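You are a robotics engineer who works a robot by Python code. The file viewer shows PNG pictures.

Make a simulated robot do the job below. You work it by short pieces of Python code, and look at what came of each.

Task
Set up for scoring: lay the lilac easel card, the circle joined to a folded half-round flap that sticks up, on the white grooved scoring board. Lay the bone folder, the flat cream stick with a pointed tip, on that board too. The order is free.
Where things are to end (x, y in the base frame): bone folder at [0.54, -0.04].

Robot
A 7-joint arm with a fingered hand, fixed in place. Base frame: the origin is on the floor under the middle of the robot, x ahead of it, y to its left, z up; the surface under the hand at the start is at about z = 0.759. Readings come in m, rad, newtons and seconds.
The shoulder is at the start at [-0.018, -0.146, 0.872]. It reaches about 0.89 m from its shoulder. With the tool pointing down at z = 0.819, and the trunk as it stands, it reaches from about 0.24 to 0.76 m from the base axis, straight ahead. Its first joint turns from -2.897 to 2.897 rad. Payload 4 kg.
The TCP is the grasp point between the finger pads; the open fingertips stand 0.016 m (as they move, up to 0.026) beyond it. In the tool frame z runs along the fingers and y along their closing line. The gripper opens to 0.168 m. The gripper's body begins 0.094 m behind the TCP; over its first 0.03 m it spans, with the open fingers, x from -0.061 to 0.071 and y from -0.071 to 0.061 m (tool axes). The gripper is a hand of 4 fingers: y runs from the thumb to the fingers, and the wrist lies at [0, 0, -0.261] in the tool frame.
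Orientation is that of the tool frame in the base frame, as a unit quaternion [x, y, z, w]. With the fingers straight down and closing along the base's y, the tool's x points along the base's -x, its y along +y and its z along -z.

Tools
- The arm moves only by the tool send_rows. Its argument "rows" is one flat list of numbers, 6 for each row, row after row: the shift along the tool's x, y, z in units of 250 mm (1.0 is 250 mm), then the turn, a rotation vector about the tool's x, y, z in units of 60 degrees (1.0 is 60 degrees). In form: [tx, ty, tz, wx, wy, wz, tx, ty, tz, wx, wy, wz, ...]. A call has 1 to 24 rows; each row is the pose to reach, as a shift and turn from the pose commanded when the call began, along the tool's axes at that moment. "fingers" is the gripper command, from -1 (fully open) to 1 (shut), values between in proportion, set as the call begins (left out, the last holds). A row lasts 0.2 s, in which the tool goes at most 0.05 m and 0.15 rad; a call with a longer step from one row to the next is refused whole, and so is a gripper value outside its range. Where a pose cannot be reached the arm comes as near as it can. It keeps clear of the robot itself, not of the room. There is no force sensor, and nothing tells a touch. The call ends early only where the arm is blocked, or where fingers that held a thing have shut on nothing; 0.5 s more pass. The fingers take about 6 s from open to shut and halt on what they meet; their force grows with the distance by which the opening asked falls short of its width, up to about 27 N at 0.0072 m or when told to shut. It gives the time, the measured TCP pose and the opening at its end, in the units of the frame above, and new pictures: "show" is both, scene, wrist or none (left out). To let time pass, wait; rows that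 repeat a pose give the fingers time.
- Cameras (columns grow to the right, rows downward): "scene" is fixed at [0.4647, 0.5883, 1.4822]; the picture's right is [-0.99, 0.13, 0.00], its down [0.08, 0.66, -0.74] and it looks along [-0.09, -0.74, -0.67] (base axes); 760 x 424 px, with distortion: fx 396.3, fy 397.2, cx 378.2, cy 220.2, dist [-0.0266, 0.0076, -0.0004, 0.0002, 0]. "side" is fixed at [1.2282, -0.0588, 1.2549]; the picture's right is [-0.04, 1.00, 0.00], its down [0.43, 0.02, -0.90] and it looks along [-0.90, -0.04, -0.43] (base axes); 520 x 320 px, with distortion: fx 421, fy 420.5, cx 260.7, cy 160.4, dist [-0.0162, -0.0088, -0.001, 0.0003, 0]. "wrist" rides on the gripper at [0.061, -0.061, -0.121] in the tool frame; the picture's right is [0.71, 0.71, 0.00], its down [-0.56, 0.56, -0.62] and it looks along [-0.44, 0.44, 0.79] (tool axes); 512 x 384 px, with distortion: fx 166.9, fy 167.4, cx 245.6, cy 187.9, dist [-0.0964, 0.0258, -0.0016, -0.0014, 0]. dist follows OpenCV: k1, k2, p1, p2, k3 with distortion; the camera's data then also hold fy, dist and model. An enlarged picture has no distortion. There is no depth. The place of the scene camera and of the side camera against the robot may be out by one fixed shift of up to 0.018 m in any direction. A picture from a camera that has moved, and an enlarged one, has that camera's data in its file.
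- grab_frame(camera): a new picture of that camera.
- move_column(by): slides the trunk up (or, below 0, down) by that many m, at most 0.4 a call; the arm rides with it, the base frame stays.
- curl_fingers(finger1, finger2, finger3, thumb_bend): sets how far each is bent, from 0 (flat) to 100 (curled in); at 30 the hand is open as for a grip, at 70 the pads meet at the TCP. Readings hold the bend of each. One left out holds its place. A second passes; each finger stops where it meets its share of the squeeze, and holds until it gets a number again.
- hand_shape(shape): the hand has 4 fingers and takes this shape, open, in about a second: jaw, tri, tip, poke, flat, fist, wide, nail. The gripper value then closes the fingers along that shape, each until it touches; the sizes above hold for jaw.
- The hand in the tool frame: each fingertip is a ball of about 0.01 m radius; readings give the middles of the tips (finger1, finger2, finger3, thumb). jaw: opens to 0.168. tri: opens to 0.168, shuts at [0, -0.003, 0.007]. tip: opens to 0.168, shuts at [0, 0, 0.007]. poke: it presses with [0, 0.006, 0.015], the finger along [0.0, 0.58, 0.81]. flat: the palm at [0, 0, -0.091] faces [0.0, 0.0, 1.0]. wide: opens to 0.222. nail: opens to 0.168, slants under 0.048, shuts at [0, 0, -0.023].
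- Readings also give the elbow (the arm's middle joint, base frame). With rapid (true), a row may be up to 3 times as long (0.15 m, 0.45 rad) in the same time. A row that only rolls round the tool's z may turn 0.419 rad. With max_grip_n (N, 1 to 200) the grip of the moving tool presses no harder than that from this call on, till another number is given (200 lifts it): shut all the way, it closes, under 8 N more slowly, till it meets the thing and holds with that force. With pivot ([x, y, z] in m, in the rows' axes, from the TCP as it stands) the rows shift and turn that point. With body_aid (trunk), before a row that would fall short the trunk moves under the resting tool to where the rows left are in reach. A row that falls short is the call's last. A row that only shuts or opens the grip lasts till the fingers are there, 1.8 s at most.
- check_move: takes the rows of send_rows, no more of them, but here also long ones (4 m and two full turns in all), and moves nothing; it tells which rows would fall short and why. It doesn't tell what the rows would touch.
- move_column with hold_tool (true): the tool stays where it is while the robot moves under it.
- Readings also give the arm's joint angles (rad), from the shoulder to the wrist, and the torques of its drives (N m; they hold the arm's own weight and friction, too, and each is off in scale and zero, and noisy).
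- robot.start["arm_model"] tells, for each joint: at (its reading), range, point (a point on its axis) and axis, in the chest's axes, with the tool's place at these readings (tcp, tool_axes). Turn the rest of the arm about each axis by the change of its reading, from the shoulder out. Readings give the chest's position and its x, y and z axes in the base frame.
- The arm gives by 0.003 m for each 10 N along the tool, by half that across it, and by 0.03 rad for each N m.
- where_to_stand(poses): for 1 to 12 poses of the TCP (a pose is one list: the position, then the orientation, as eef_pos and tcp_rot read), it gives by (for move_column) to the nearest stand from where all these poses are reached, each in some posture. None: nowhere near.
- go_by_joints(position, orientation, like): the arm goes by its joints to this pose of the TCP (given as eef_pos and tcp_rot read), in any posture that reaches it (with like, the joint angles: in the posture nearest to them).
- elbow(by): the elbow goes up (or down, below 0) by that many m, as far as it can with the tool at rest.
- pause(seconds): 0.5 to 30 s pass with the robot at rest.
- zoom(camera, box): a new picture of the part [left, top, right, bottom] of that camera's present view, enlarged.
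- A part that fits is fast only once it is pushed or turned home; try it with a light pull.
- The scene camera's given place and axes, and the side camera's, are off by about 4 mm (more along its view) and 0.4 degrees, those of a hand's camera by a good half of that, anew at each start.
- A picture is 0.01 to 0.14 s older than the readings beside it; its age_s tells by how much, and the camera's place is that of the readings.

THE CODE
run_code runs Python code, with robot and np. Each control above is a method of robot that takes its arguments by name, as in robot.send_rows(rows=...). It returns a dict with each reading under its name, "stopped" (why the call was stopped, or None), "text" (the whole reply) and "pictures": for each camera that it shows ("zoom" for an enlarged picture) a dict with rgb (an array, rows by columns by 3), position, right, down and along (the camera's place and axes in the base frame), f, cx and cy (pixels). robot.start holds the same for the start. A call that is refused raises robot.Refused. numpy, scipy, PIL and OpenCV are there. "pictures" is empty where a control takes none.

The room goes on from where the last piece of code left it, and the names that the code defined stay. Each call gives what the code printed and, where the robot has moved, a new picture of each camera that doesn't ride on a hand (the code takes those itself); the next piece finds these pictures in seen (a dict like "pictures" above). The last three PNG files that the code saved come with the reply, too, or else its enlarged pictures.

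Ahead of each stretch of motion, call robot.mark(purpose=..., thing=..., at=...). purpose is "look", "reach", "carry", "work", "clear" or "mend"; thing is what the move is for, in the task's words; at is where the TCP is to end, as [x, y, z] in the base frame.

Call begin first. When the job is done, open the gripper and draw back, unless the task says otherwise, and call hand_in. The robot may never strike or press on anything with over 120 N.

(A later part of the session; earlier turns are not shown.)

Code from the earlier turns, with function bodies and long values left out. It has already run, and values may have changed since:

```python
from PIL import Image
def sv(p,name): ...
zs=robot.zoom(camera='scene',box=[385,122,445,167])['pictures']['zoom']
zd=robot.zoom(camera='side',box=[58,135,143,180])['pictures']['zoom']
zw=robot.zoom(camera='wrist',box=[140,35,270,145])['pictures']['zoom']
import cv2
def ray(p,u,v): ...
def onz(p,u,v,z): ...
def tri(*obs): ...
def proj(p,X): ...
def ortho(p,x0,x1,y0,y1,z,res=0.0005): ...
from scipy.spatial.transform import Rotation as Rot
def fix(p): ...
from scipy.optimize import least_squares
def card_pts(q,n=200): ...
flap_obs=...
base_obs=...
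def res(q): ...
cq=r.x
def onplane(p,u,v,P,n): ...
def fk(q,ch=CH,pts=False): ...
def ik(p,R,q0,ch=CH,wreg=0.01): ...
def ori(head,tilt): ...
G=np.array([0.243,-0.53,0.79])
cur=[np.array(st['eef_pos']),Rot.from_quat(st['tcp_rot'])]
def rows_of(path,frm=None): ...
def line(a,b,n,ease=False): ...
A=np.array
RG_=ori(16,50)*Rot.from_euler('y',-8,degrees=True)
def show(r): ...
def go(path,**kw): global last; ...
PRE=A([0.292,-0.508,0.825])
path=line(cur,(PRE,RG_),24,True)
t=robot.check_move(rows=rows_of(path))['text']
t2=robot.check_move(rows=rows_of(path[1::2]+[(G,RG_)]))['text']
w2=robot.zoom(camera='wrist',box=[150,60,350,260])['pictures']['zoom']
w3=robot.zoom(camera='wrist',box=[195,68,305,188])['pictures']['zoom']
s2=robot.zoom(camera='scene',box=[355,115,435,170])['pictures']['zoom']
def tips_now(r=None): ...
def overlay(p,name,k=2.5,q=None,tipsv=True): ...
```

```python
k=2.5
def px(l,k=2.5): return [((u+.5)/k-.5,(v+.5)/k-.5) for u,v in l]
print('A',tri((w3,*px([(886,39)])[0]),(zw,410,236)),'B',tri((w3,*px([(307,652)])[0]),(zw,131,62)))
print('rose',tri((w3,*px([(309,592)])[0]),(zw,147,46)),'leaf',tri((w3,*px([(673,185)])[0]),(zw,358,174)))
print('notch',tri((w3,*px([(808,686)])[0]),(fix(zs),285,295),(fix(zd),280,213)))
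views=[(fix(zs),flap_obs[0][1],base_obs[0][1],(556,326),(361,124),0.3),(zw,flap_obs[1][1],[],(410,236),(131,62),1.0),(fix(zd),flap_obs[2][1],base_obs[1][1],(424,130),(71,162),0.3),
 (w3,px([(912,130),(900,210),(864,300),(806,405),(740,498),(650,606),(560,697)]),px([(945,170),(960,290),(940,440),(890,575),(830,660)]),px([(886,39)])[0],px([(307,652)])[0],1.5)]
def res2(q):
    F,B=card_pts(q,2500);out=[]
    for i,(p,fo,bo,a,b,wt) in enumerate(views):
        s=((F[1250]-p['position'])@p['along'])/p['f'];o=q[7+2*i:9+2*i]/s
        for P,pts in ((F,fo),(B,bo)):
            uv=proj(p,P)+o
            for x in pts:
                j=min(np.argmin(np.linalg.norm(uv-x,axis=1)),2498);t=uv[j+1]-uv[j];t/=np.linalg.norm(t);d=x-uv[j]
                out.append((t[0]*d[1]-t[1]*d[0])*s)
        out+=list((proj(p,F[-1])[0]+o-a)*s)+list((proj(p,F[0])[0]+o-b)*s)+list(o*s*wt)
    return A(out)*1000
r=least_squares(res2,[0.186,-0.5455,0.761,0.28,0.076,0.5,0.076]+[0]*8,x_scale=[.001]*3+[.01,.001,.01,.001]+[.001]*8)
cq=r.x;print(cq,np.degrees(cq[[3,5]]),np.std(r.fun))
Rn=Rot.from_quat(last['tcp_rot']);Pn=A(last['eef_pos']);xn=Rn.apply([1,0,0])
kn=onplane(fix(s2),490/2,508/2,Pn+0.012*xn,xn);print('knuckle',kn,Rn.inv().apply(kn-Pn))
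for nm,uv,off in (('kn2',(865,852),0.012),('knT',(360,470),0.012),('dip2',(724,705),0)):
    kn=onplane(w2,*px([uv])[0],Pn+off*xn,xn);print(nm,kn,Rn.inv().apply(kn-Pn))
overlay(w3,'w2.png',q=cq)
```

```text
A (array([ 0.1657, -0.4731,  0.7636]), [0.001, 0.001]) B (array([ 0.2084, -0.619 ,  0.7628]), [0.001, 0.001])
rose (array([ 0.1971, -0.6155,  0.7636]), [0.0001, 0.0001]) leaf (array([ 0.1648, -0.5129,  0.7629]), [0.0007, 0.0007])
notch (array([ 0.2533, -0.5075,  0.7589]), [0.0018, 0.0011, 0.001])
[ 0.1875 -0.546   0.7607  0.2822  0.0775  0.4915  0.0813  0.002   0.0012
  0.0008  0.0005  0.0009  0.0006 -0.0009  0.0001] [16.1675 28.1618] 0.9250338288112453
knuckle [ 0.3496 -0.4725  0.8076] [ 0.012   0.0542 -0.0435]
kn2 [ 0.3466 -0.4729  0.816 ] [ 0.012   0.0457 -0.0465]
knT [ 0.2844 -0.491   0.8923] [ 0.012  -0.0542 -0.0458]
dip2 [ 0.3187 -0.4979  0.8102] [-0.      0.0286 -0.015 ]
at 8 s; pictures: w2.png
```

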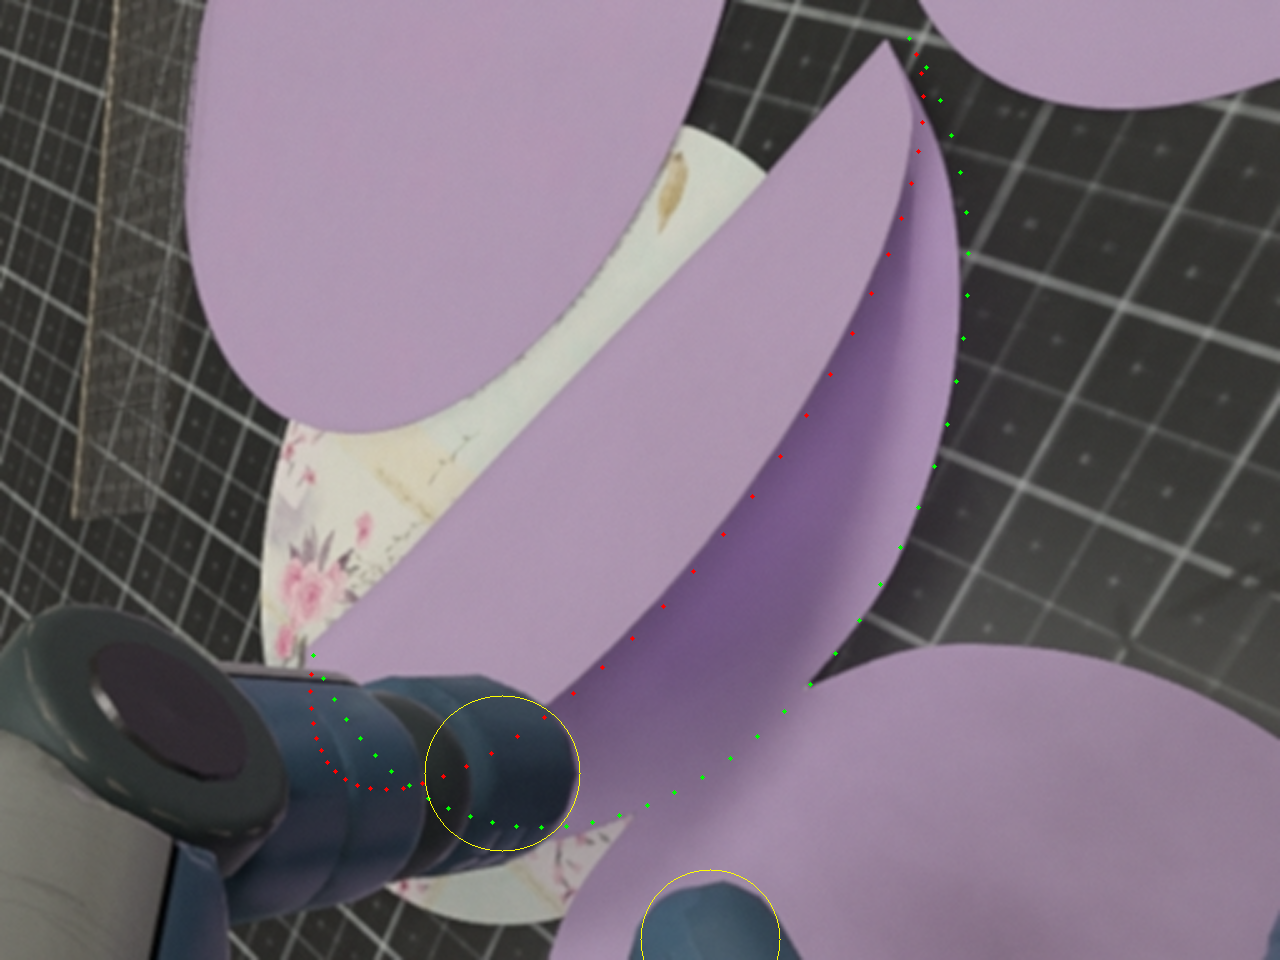

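```python
u_=A([np.cos(cq[3]),np.sin(cq[3]),0]);M_=cq[:3].copy()
pinch=M_+0.0582*u_+[0,0,0.032]
G=pinch-RG_.apply([0,0,0.007])+[0.001,0,0.002];print(pinch,G)
path=line(cur,(G,RG_),7,True)
t=robot.check_move(rows=rows_of(path))['text'];print(t)
if t.startswith('every'):
    robot.mark(purpose='reach',thing='lilac easel card',at=[float(x) for x in G])
    r=go(path)
    print(tips_now())
    w4=robot.zoom(camera='wrist',box=[150,70,370,270])['pictures']['zoom'];overlay(w4,'w.png',2,q=cq)
    d4=robot.zoom(camera='side',box=[50,135,150,200])['pictures']['zoom'];overlay(fix(d4),'z1.png',2,q=cq)
```

```text
[ 0.2434 -0.5298  0.7927] [ 0.2492 -0.5274  0.7992]
every row is in reach
fingertips at the last pose, as now bent (base frame): [[0.211, -0.41, 0.796], [0.255, -0.528, 0.781], [0.304, -0.639, 0.818], [0.234, -0.534, 0.809]]
stopped None
time 10.0
eef_pos [0.2497, -0.5277, 0.7987]
tcp_rot [0.52, 0.74, -0.375, -0.204]
finger_gap 0.0187
bend [5.0, 66.0, 5.0, 65.0]
fingertips [[0.1242, -0.0002, -0.0112], [-0.0002, 0.0179, 0.0078], [-0.1238, -0.0004, -0.0125], [-0.0001, -0.018, 0.0057]]
joint angles [0.922, -0.248, 0.798, 1.574, 1.255, 0.744, -1.941]
joint torques [0.42, -0.49, -15.8, -4.76, 1.39, -0.55, 0.01]
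chest position [0.0009, -0.0006, 0.9508]
err [ 0.0005 -0.0003 -0.0005] [0.0008 0.0017 0.0006]
[[ 0.2106 -0.4093  0.795 ]
 [ 0.2554 -0.5274  0.78  ]
 [ 0.3047 -0.6377  0.8179]
 [ 0.2347 -0.533   0.8089]]
at 10 s; pictures: scene, side, w.png, z1.png
```

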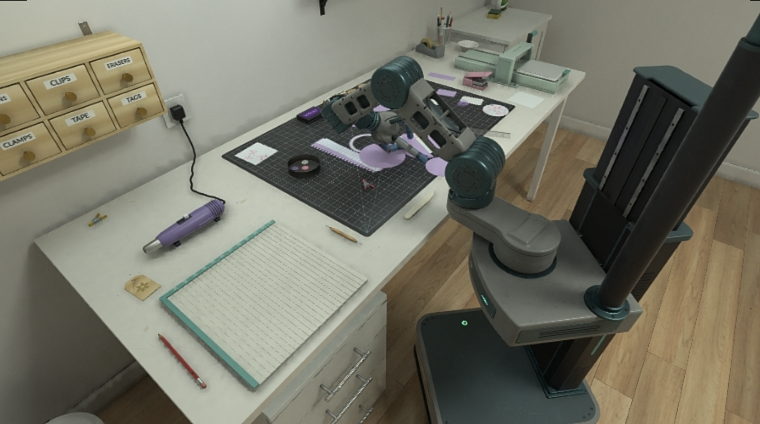

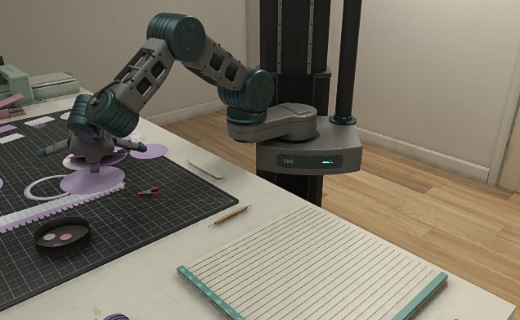

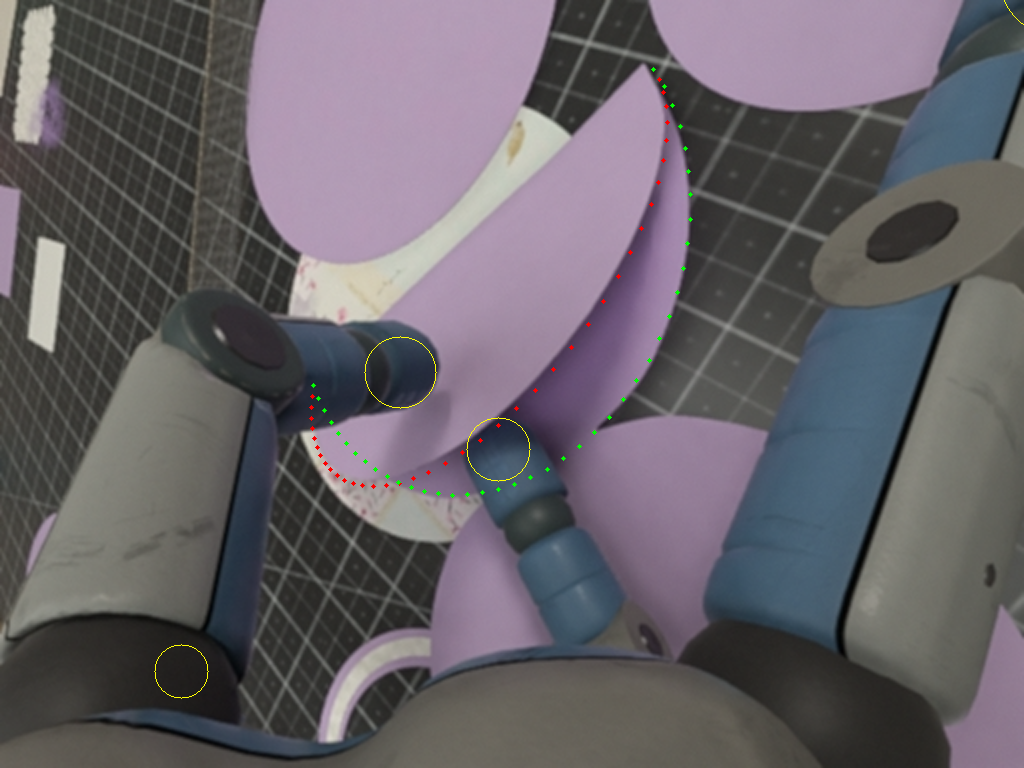

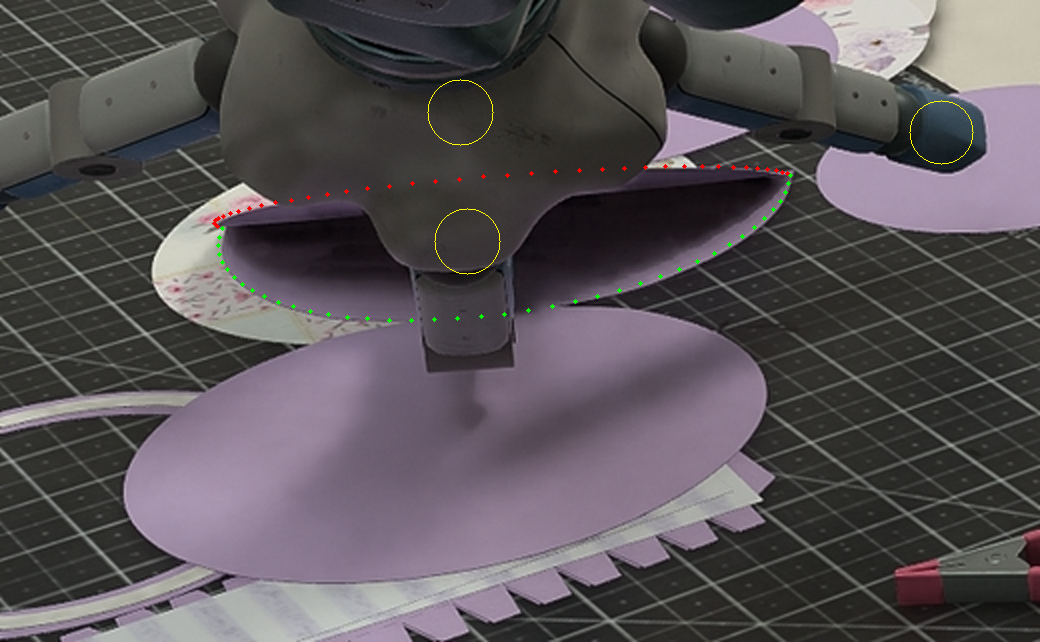

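```python
f_=u_*np.cos(cq[5])+A([0,0,np.sin(cq[5])])
G2=G-0.004*f_
robot.mark(purpose='reach',thing='lilac easel card',at=[float(x) for x in G2])
r=go([(G2,RG_)]*4,fingers=1.0,max_grip_n=12)
w4=robot.zoom(camera='wrist',box=[150,70,370,270])['pictures']['zoom'];overlay(w4,'w.png',2,q=cq)
d4=robot.zoom(camera='side',box=[50,135,150,200])['pictures']['zoom'];overlay(fix(d4),'z1.png',2,q=cq)
```

```text
stopped None
time 11.3
eef_pos [0.2474, -0.5305, 0.7974]
tcp_rot [0.52, 0.739, -0.375, -0.204]
finger_gap 0.0001
bend [9.0, 70.0, 9.0, 70.0]
fingertips [[0.1189, 0.0001, -0.0092], [-0.0005, 0.007, 0.0074], [-0.1191, -0.0001, -0.0084], [0.0003, -0.0089, 0.006]]
joint angles [0.927, -0.248, 0.798, 1.581, 1.246, 0.737, -1.934]
joint torques [-0.08, -0.19, -15.19, -5.36, 1.46, -0.43, -0.05]
chest position [0.0009, -0.0006, 0.9508]
err [ 0.0016 -0.0021  0.0001] [ 0.0001  0.0021 -0.0005]
at 11 s; pictures: scene, side, w.png, z1.png
```

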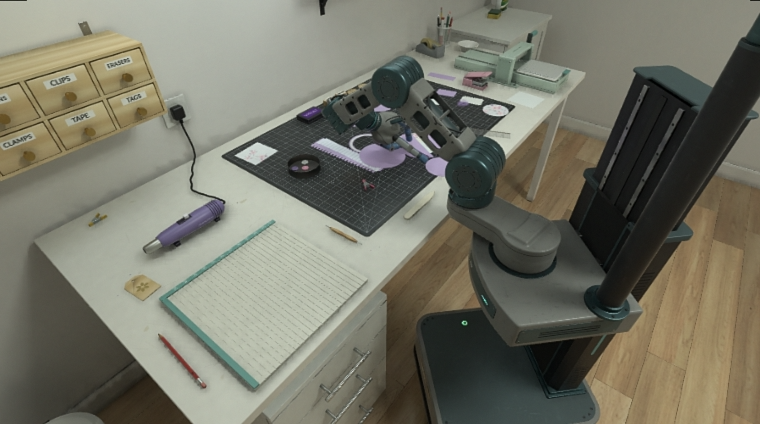

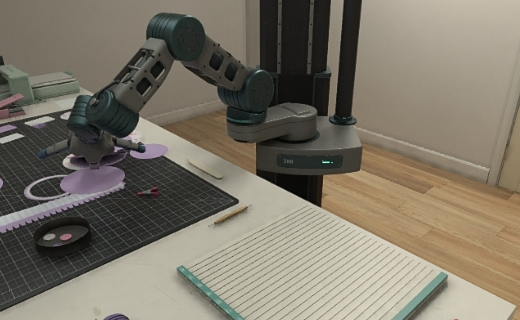

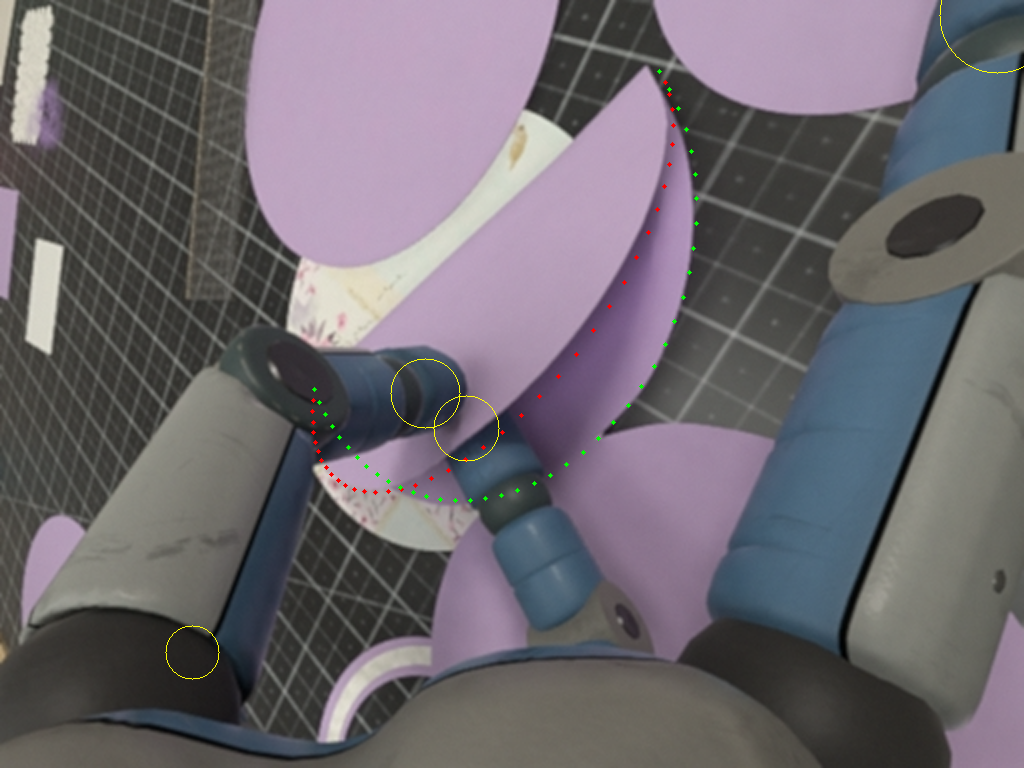

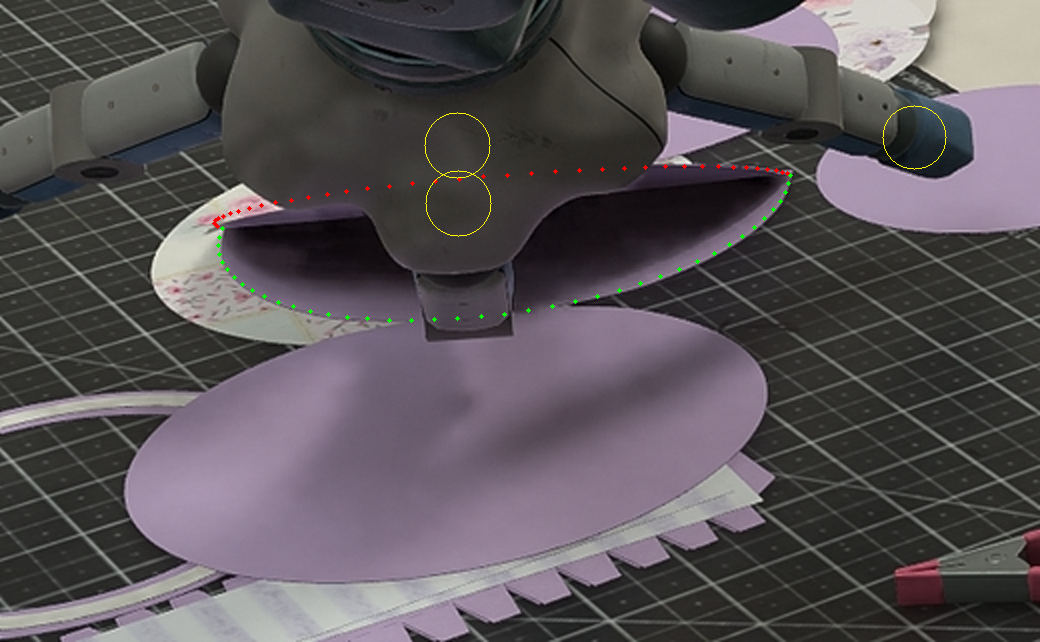

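```python
UP=G2+[0,0.004,0.06]
path=[(G2+(UP-G2)*t,RG_) for t in (0.08,0.2,0.36,0.56,0.8,1.0)]
t=robot.check_move(rows=rows_of(path))['text'];print(t)
if t.startswith('every'):
    robot.mark(purpose='carry',thing='lilac easel card',at=[0.70,-0.01,0.805])
    r=go(path)
    w5=robot.zoom(camera='wrist',box=[150,60,390,280])['pictures']['zoom'];overlay(w5,'w.png',2)
    d5=robot.zoom(camera='side',box=[40,115,170,205])['pictures']['zoom'];overlay(fix(d5),'z1.png',2)
    s5=robot.zoom(camera='scene',box=[335,110,455,180])['pictures']['zoom'];overlay(fix(s5),'z2.png',1.5)
```

```text
every row is in reach
fingertips at the last pose, as now bent (base frame): [[0.207, -0.413, 0.853], [0.246, -0.527, 0.847], [0.296, -0.633, 0.873], [0.235, -0.53, 0.86]]
stopped None
time 13.0
eef_pos [0.2449, -0.5252, 0.8569]
tcp_rot [0.52, 0.74, -0.374, -0.204]
finger_gap 0.0001
bend [27.0, 70.0, 27.0, 70.0]
fingertips [[0.0969, 0.0005, 0.0047], [-0.0005, 0.007, 0.0074], [-0.0971, -0.0001, 0.0038], [0.0003, -0.0089, 0.006]]
joint angles [0.897, -0.218, 0.691, 1.527, 1.393, 0.778, -2.149]
joint torques [-0.03, 0.25, -15.2, -5.74, 1.31, -0.82, -0.06]
chest position [0.001, -0.0007, 0.9508]
err [-0.0009 -0.0008 -0.0004] [0.0023 0.0007 0.0002]
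at 13 s; pictures: scene, side, w.png, z1.png, z2.png
```

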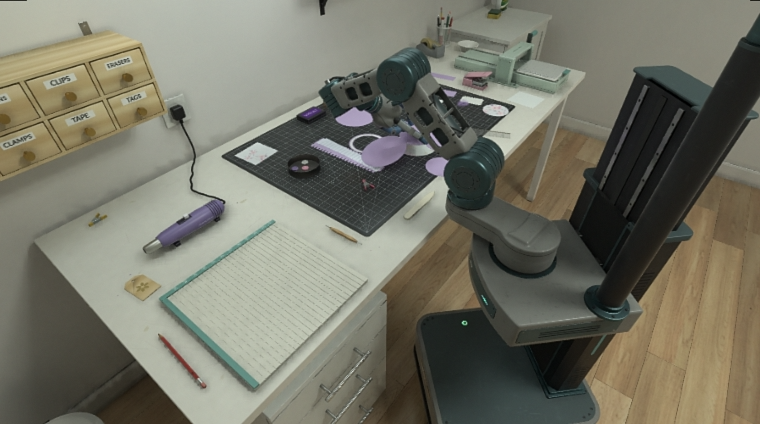

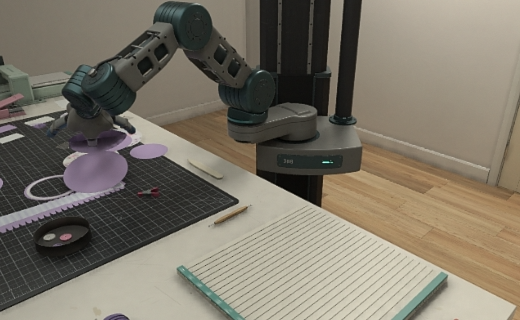

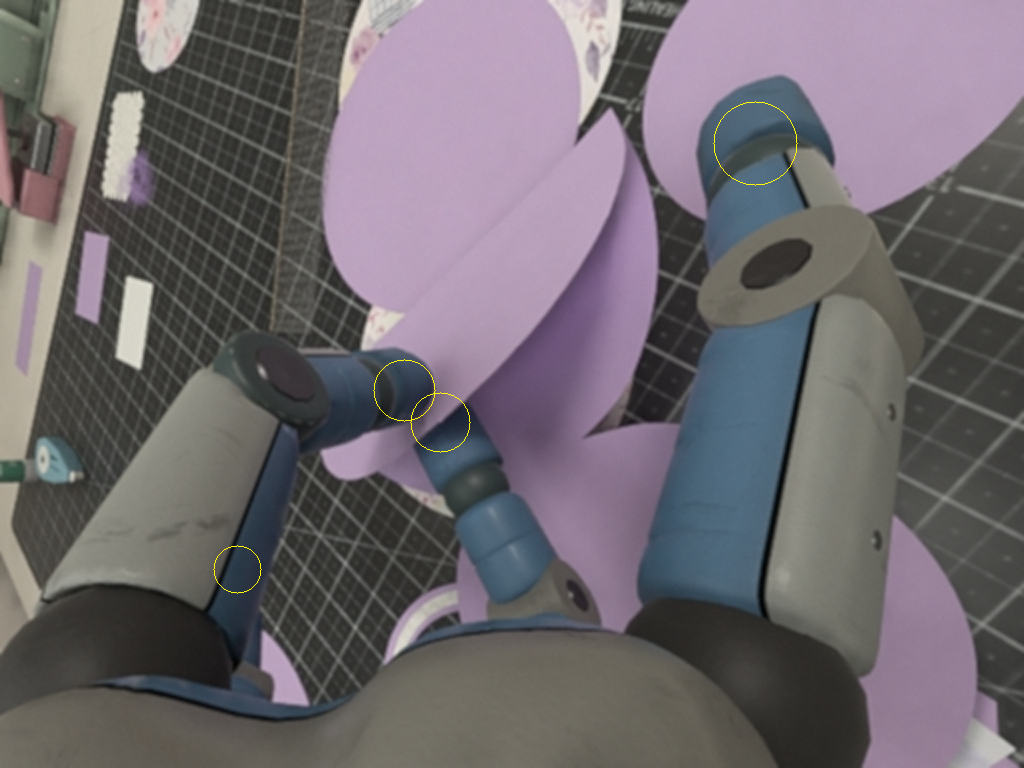

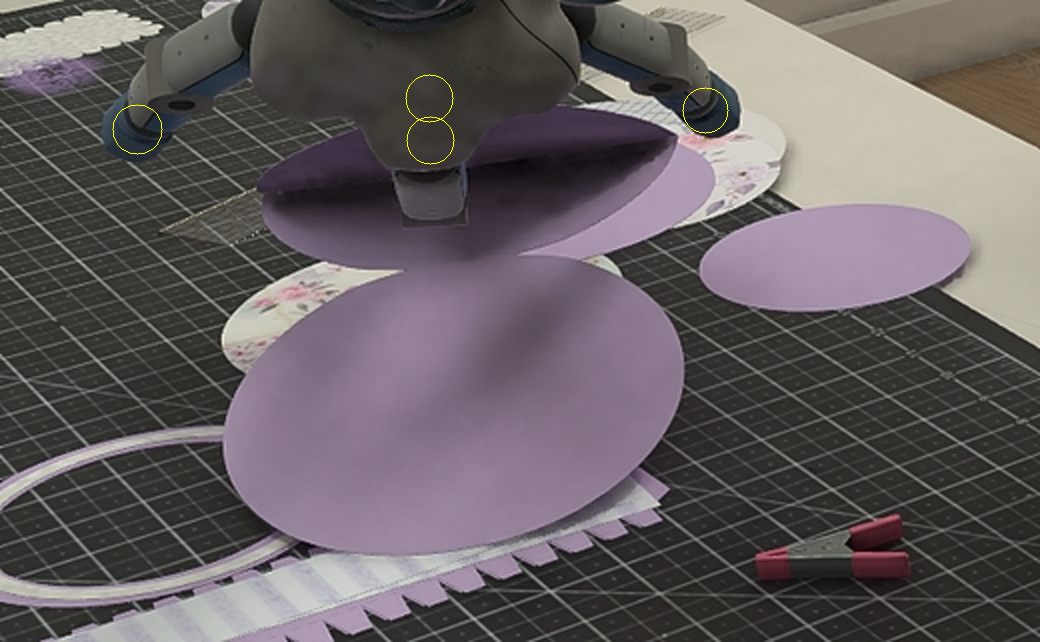

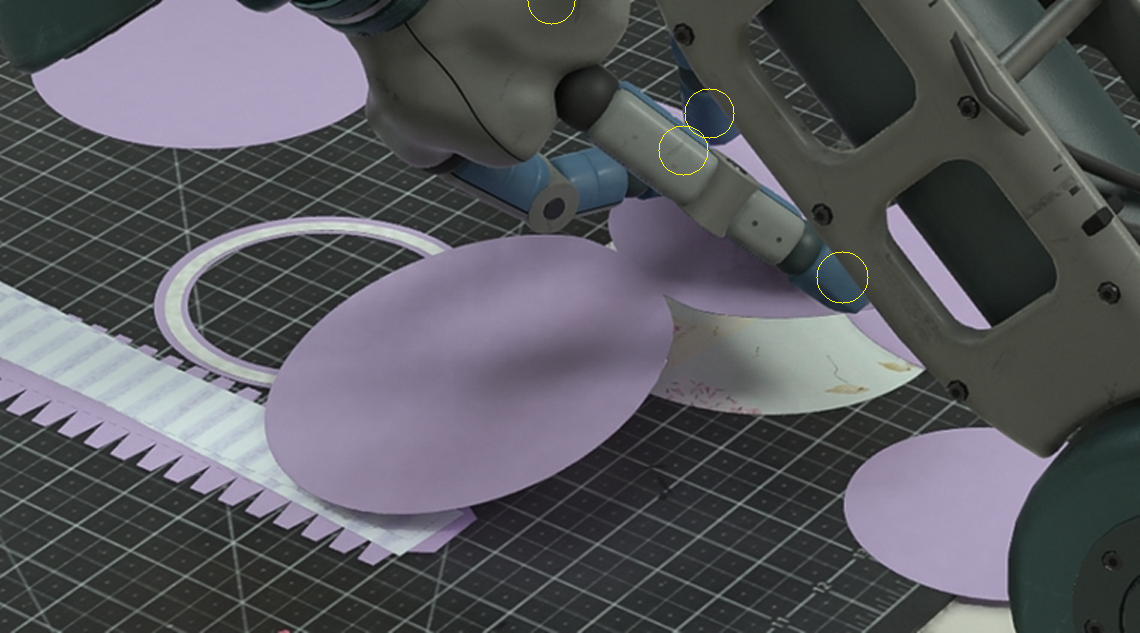

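```python
g=robot.grab_frame(camera='wrist');print(g['text']);sv(g['pictures']['wrist'],'w.png')
print(robot.check_move(rows=[0,0,0,0,0,0])['text'])
print(last['text'])
print('cornerA',tri((w5,611/2,108/2),(fix(d5),678/2,136/2)))
print('notch',tri((w5,581/2,438/2),(fix(d5),517/2,256/2),(fix(s5),664/1.5,295/1.5)))
```

```text
taken
every row is in reach
fingertips at the last pose, as now bent (base frame): [[0.206, -0.438, 0.846], [0.246, -0.527, 0.847], [0.278, -0.617, 0.863], [0.235, -0.53, 0.86]]
time: 13.0
eef_pos: [0.2449, -0.5252, 0.8569]
tcp_rot: [0.52, 0.74, -0.374, -0.204]
finger_gap: 0.0001
shape: tip
bend: [27.0, 70.0, 27.0, 70.0]
fingertips: [[0.0969, 0.0005, 0.0047], [-0.0005, 0.007, 0.0074], [-0.0971, -0.0001, 0.0038], [0.0003, -0.0089, 0.006]]
joint angles: [0.897, -0.218, 0.691, 1.527, 1.393, 0.778, -2.149]
joint torques: [-0.03, 0.25, -15.2, -5.74, 1.31, -0.82, -0.06]
elbow: [0.3135, -0.2542, 1.1314]
joints allow a turn about the tool's z of: [5.236, -0.698]
trunk travel left (down, up): [-0.435, 0.155]
chest position: [0.001, -0.0007, 0.9508]
chest axes: [[1.0, 0.0, -0.0001], [0.0, 1.0, 0.0002], [0.0001, -0.0002, 1.0]]
cornerA (array([ 0.1619, -0.4671,  0.8166]), [0.001, 0.001])
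notch (array([ 0.2543, -0.4992,  0.8051]), [0.0021, 0.0019, 0.0004])
at 13 s; pictures: scene, side, w.png
```

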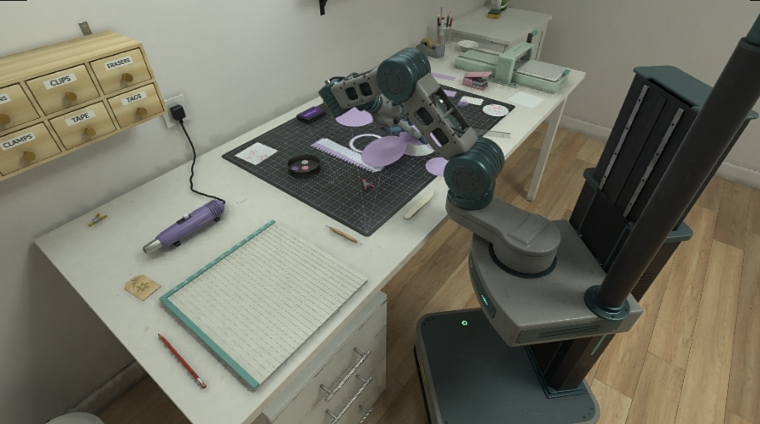

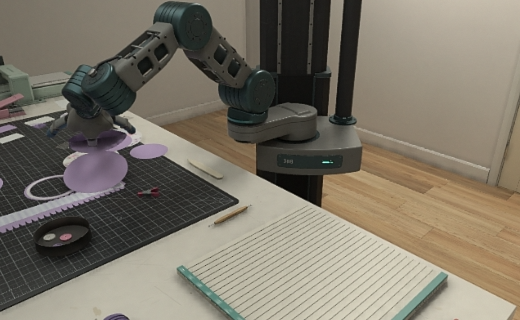

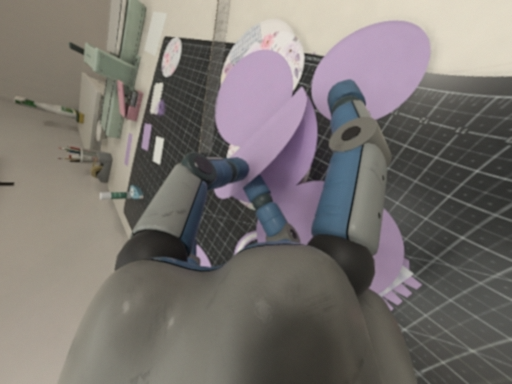

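```python
def oc(head,tilt): return ori(head,tilt)*Rot.from_euler('y',-8,degrees=True)
path=[]
for t in np.arange(1,8)/7:
    path.append((UP+A([0,0,0.09*t])+u_*(0.015*t+0.02*t*t),oc(16,50-14*t)))
t=robot.check_move(rows=rows_of(path))['text'];print(t)
if t.startswith('every'):
    r=go(path)
    w5=robot.zoom(camera='wrist',box=[150,60,420,330])['pictures']['zoom'];overlay(w5,'w.png',2)
    d5=robot.zoom(camera='side',box=[30,85,190,205])['pictures']['zoom'];overlay(fix(d5),'z1.png',2)
    s5=robot.zoom(camera='scene',box=[315,85,465,180])['pictures']['zoom'];overlay(fix(s5),'z2.png',1.5)
```

```text
would fall short: row 5, 6, 7 (row 5: joint 5 at its end (1 is at the shoulder); short by 0.005 m and 0.017 rad; the last pose is in reach with the trunk moved by 0.05 m; with body_aid the robot looks for a place from which the rows are in reach)
fingertips at the last pose, as now bent (base frame): [[0.242, -0.427, 0.933], [0.282, -0.516, 0.937], [0.311, -0.608, 0.954], [0.268, -0.52, 0.947]]
at 13 s; pictures: scene, side
```

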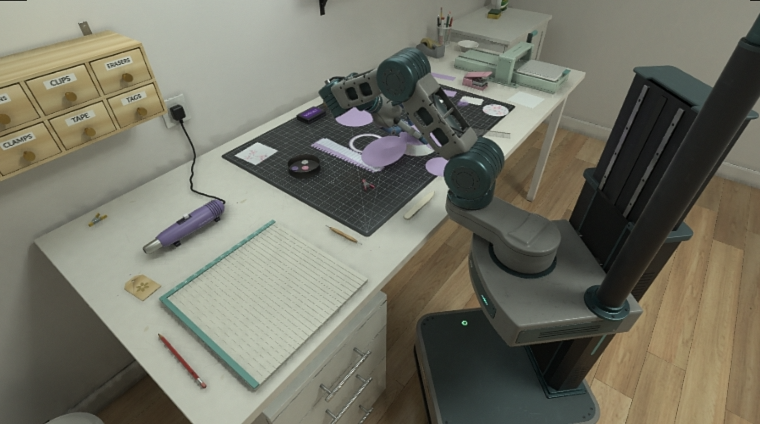

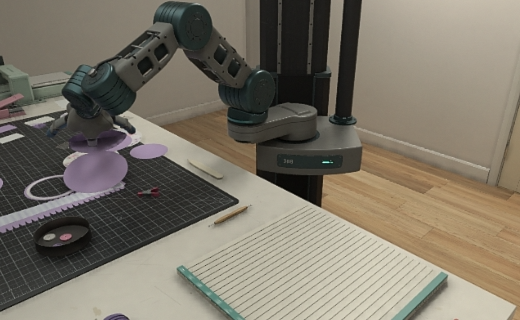

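```python
def circ_pts(q,n=1500,r=0.0762):
    R=Rot.from_euler('ZYX',[cq[3],q[3],q[4]]);t=np.linspace(0,2*np.pi,n)
    x,y=r*np.cos(t),r*np.sin(t)
    return q[:3]+R.apply(np.stack([x,y,q[5]*x*x],1))
def fit_circle(obs,q0):
    def f(q):
        P=circ_pts(q);out=[]
        for p,pts,o in obs:
            s=((q[:3]-p['position'])@p['along'])/p['f'];uv=proj(p,P)+A(o)/s
            for x in pts:
                j=min(np.argmin(np.linalg.norm(uv-x,axis=1)),len(uv)-2);t=uv[j+1]-uv[j];t/=np.linalg.norm(t);d=x-uv[j]
                out.append((t[0]*d[1]-t[1]*d[0])*s*1000)
        return A(out+[q[5]*0.3])
    return least_squares(f,q0,x_scale=[.001]*3+[.01,.01,.1])
s=fit_circle([(fix(d5),px([(223,440),(250,365),(320,300),(600,264),(665,312),(684,375),(650,455),(560,520),(400,555),(290,537),(240,495)],2),cq[11:13]),
 (fix(s5),px([(265,415),(295,340),(370,278),(450,246),(535,235),(673,330),(650,395),(570,467),(470,505),(395,514),(300,485)],1.5),cq[7:9])],[0.33,-0.5,0.785,0.25,0,0])
P=circ_pts(s.x);print(s.x,np.std(s.fun),P[np.argmin(P[:,2])],P[np.argmax(P[:,2])])
for dh,dt in ((8,14),(12,14),(6,20),(0,22)):
    path=[(UP+A([0,0,0.085*t])+u_*(0.015*t+0.01*t*t),oc(16+dh*t*t,50-dt*t)) for t in np.arange(1,8)/7]
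    print(dh,dt,robot.check_move(rows=rows_of(path))['text'].split('\n')[0])
```

```text
[ 0.3288 -0.4939  0.7846  0.3124  0.0183  0.1755] 0.7244082409427248 [ 0.3999 -0.4783  0.7621] [ 0.2584 -0.5102  0.809 ]
8 14 every row is in reach
12 14 every row is in reach
6 20 every row is in reach
0 22 every row is in reach
at 13 s; pictures: scene, side
```

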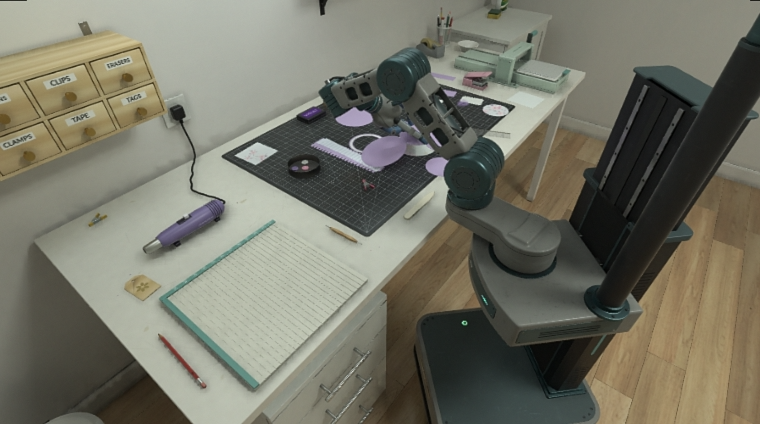

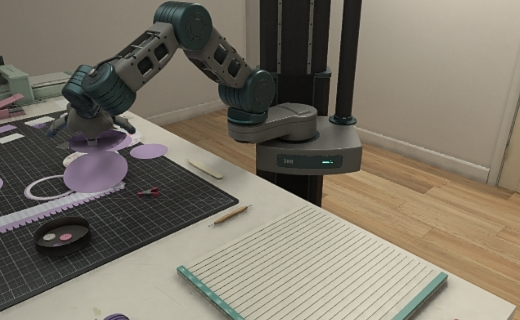

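```python
path=[(UP+A([0,0,0.085*t])+u_*(0.008*t+0.012*t*t),oc(16+6*t*t,50-18*t)) for t in np.arange(1,8)/7]
t=robot.check_move(rows=rows_of(path))['text'];print(t)
if t.startswith('every'):
    r=go(path)
    w5=robot.zoom(camera='wrist',box=[150,60,420,330])['pictures']['zoom'];overlay(w5,'w.png',2)
    d5=robot.zoom(camera='side',box=[30,85,190,205])['pictures']['zoom'];overlay(fix(d5),'z1.png',2)
    s5=robot.zoom(camera='scene',box=[315,85,465,180])['pictures']['zoom'];overlay(fix(s5),'z2.png',1.5)
```

```text
every row is in reach
fingertips at the last pose, as now bent (base frame): [[0.22, -0.436, 0.927], [0.268, -0.52, 0.932], [0.305, -0.608, 0.95], [0.254, -0.525, 0.941]]
stopped None
time 15.0
eef_pos [0.2633, -0.5209, 0.942]
tcp_rot [0.521, 0.806, -0.264, -0.099]
finger_gap 0.0001
bend [27.0, 70.0, 27.0, 70.0]
fingertips [[0.0969, 0.0005, 0.0047], [-0.0005, 0.007, 0.0074], [-0.0971, -0.0001, 0.0038], [0.0003, -0.0089, 0.006]]
joint angles [0.857, -0.075, 0.407, 1.393, 1.363, 0.991, -2.503]
joint torques [-0.15, -0.27, -13.31, -6.25, 0.47, -0.77, 0.05]
chest position [0.001, -0.0007, 0.9506]
err [-0.0017 -0.002  -0.0003] [ 0.0032 -0.0006 -0.0016]
at 16 s; pictures: scene, side, w.png, z1.png, z2.png
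```

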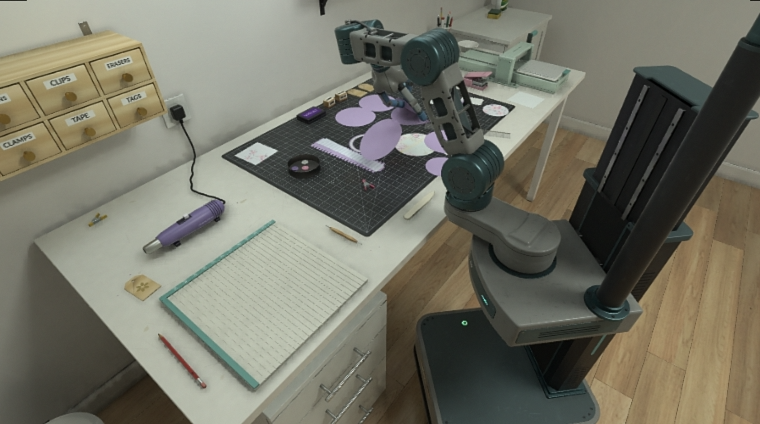

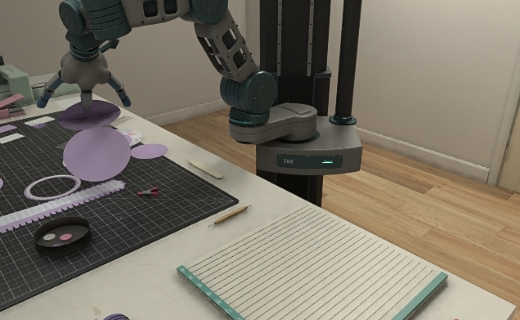

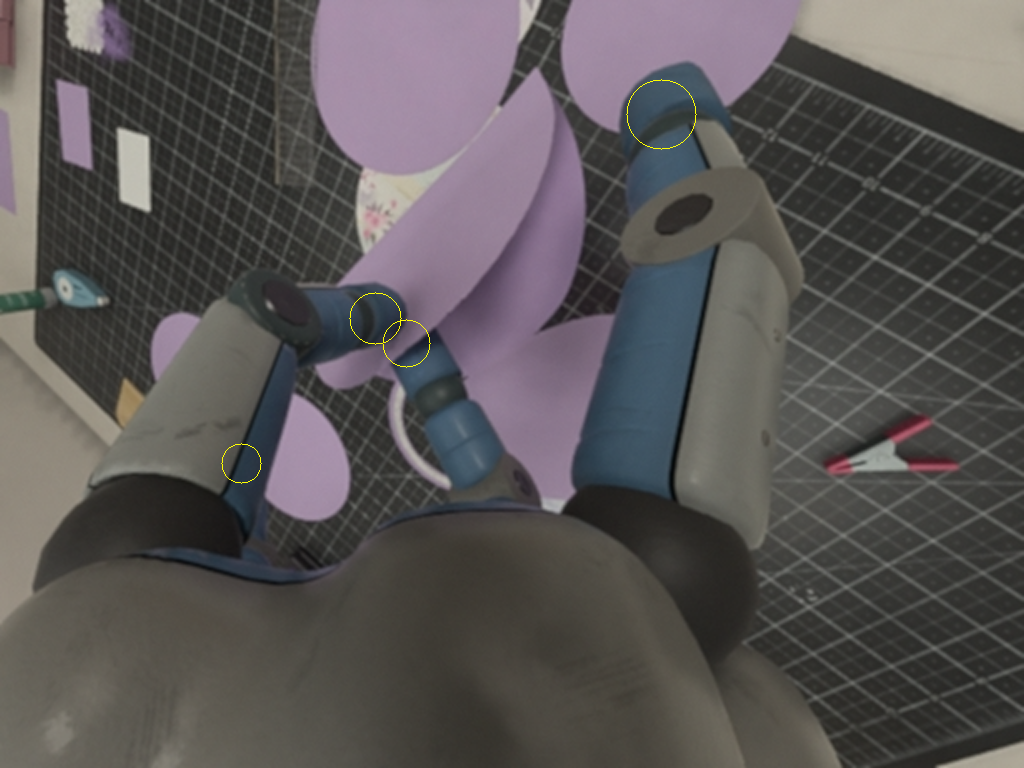

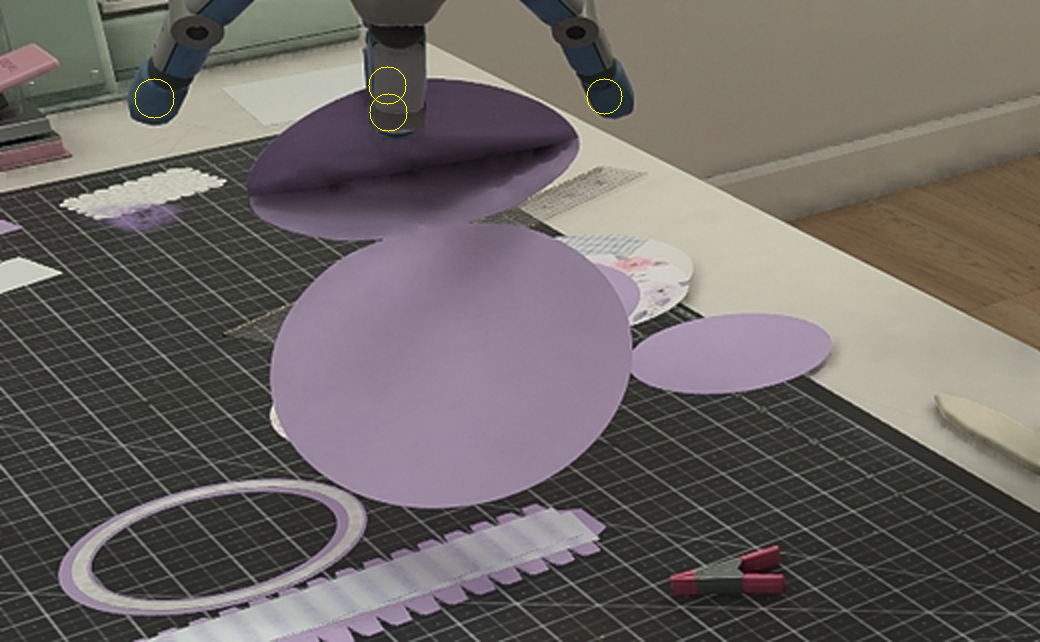

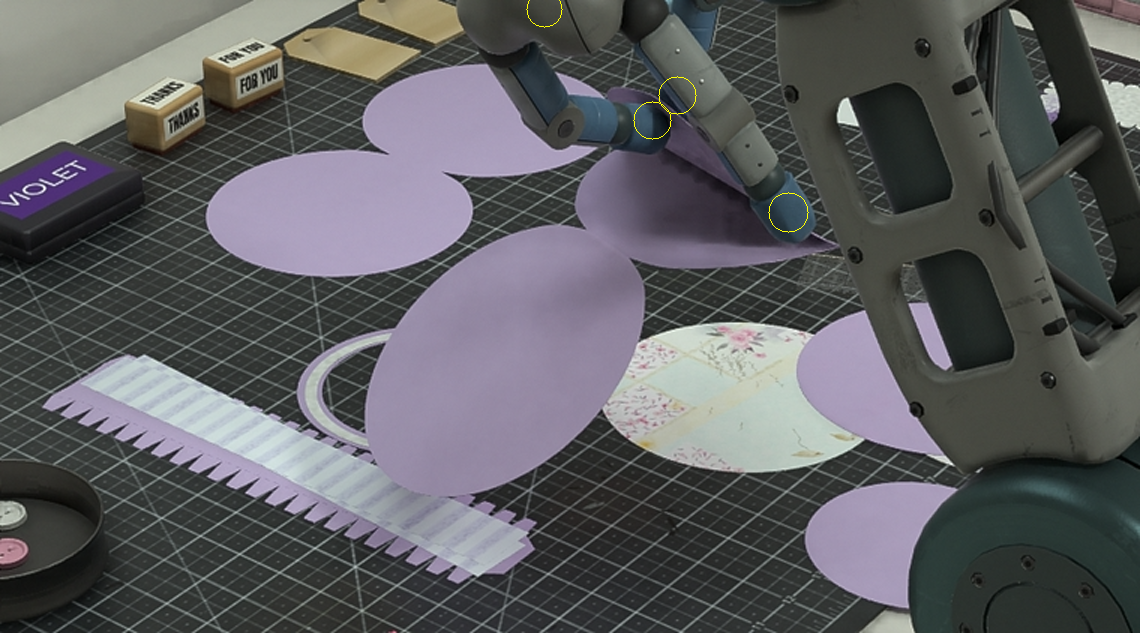

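```python
s=fit_circle([(fix(d5),px([(271,380),(290,305),(345,254),(540,232),(605,278),(633,350),(612,425),(550,482),(440,508),(350,489),(290,440)],2),cq[11:13]),
 (fix(s5),px([(365,410),(385,343),(440,272),(500,235),(555,224),(646,298),(628,368),(575,437),(510,481),(445,496),(385,472)],1.5),cq[7:9])],[0.33,-0.5,0.83,0.7,0,0])
P=circ_pts(s.x);print(s.x,np.std(s.fun),P[np.argmin(P[:,2])],P[np.argmax(P[:,2])])
cA=tri((w5,537/2,67/2),(fix(d5),579/2,142/2));print('cornerA',cA)
print('notch',tri((w5,533/2,334/2),(fix(d5),468/2,223/2),(fix(s5),630/1.5,258/1.5)))
print('notch2',tri((fix(d5),383/2,238/2),(fix(s5),586/1.5,228/1.5)))
o,d=ray(fix(d5),248/2,196/2)
for L in np.arange(1.12,1.24,0.01):
    X=o+d*L;print(X,np.linalg.norm(X-cA[0]))
print(tips_now())
```

```text
[ 0.3448 -0.4737  0.8436  0.6194 -0.0498 -0.2333] 0.573623126801409 [ 0.4019 -0.4519  0.7982] [ 0.2863 -0.4965  0.8868]
cornerA (array([ 0.1849, -0.4662,  0.8913]), [0.001, 0.001])
notch (array([ 0.2799, -0.4868,  0.8823]), [0.001, 0.0009, 0.001])
notch2 (array([ 0.2958, -0.52  ,  0.8807]), [0.0004, 0.0004])
[ 0.3198 -0.5664  0.9097] 0.16903917252362297
[ 0.3115 -0.5711  0.9066] 0.165122725545325
[ 0.3032 -0.5758  0.9035] 0.1617306004921835
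[ 0.2949 -0.5804  0.9005] 0.15889638063721842
[ 0.2866 -0.5851  0.8974] 0.15665035085710266
[ 0.2784 -0.5898  0.8943] 0.15501807980909485
[ 0.2701 -0.5945  0.8913] 0.15401908229743633
[ 0.2618 -0.5992  0.8882] 0.15366570975917168
[ 0.2535 -0.6039  0.8851] 0.15396240774889033
[ 0.2452 -0.6086  0.882 ] 0.1549054409757162
[ 0.2369 -0.6132  0.879 ] 0.15648312461069605
[ 0.2287 -0.6179  0.8759] 0.1586765292410072
[[ 0.2192 -0.4359  0.9266]
 [ 0.2658 -0.5215  0.9321]
 [ 0.3041 -0.6087  0.9501]
 [ 0.2536 -0.5254  0.9416]]
at 16 s; pictures: none, as the robot has not moved
```

```python
HP=132.5;RP=oc(HP,50);up_=A([-1,1,0])/np.sqrt(2)
PL=A([0.713,-0.006,0.7985])-RP.apply([0,0,0.007]);print(PL)
OV=A([PL[0],PL[1],0.935])+0.004*up_
p0=cur[0].copy();path=[]
for t in np.arange(1,25)/24:
    e=0.35*t+0.65*(3*t*t-2*t**3)
    path.append((p0+(OV-p0)*e+A([0,0,0.03*np.sin(np.pi*t)**0.8]),oc(22+(HP-22)*e,32)))
down=[(OV+(PL-OV)*t,oc(HP,32+18*t)) for t in (0.33,0.66,1)]
t=robot.check_move(rows=rows_of(path))['text'];print(t)
t2=robot.check_move(rows=rows_of(path[1::2]+down))['text'];print(t2)
if t.startswith('every') and t2.startswith('every'):
    robot.mark(purpose='carry',thing='lilac easel card',at=[float(x) for x in PL])
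    r=go(path,show='wrist');w6=r['pictures']['wrist'];overlay(w6,'w.png',2)
```

```text
[ 0.7087 -0.0027  0.803 ]
every row is in reach
fingertips at the last pose, as now bent (base frame): [[0.642, -0.073, 0.92], [0.704, 0.002, 0.926], [0.774, 0.067, 0.943], [0.714, -0.009, 0.935]]
every row is in reach
fingertips at the last pose, as now bent (base frame): [[0.648, -0.079, 0.792], [0.709, -0.004, 0.793], [0.775, 0.066, 0.81], [0.717, -0.012, 0.806]]
stopped None
time 22.3
eef_pos [0.7069, -0.0012, 0.9361]
tcp_rot [-0.363, 0.888, -0.231, 0.163]
finger_gap 0.0001
bend [27.0, 70.0, 27.0, 70.0]
fingertips [[0.0969, 0.0005, 0.0047], [-0.0005, 0.007, 0.0074], [-0.0971, -0.0001, 0.0038], [0.0004, -0.008, 0.0073]]
joint angles [0.105, -0.485, 0.257, 1.599, 0.688, 0.799, -2.585]
joint torques [0.52, -0.13, -12.87, -7.7, 0.28, -0.82, 0.02]
chest position [0.0011, -0.0006, 0.9509]
err [ 0.001  -0.0013  0.0011] [ 0.0037 -0.0015 -0.0046]
at 22 s; pictures: scene, side, w.png
```

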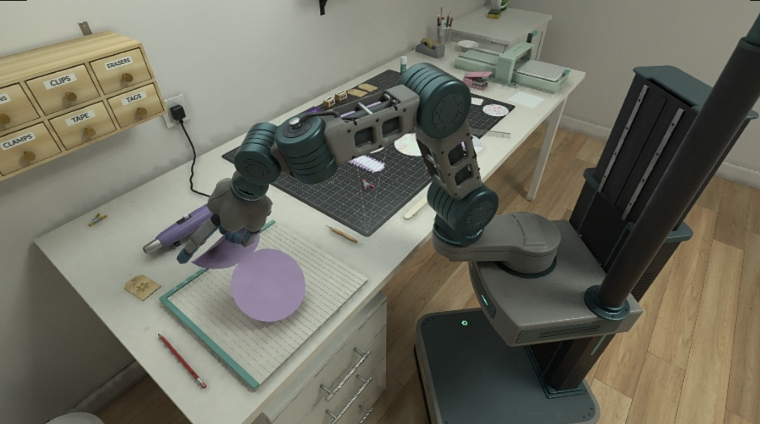

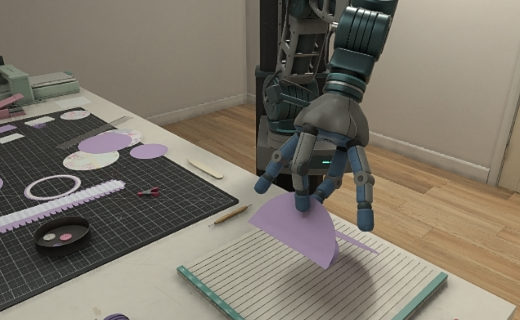

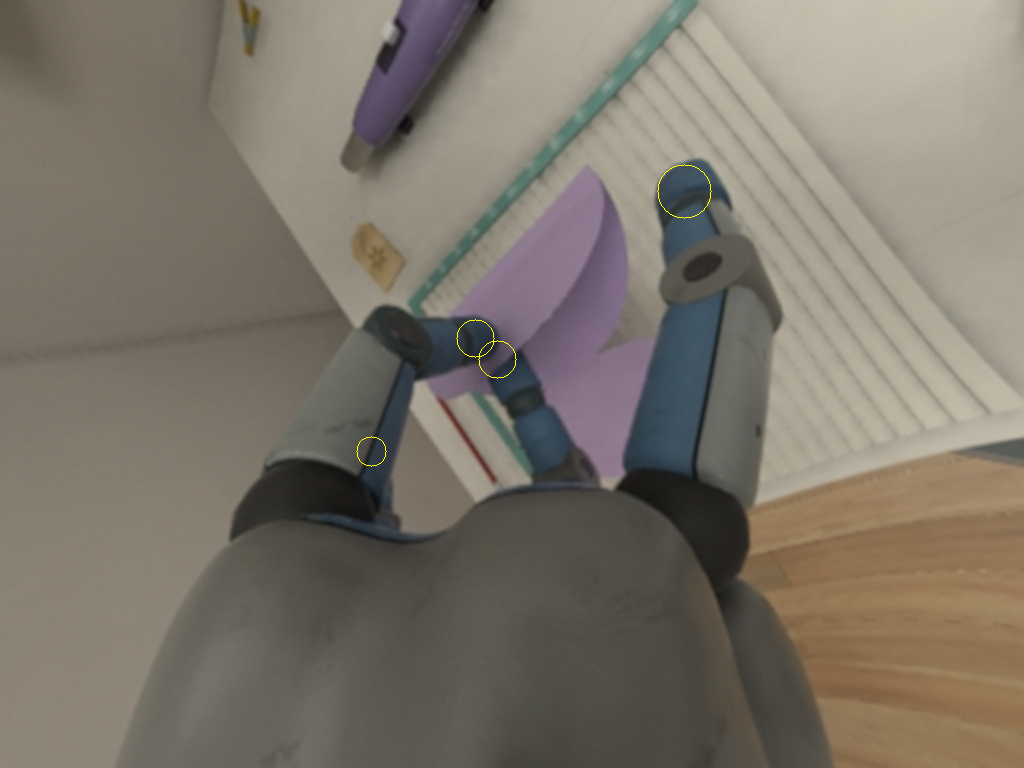

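```python
w7=robot.zoom(camera='wrist',box=[180,0,400,190])['pictures']['zoom'];overlay(w7,'w.png',3)
d7=robot.zoom(camera='side',box=[235,170,395,280])['pictures']['zoom'];overlay(fix(d7),'z1.png',2)
s7=robot.zoom(camera='scene',box=[165,215,325,330])['pictures']['zoom'];overlay(fix(s7),'z2.png',2)
w6=robot.grab_frame(camera='wrist')['pictures']['wrist']
```

```text
at 24 s; pictures: w.png, z1.png, z2.png
```

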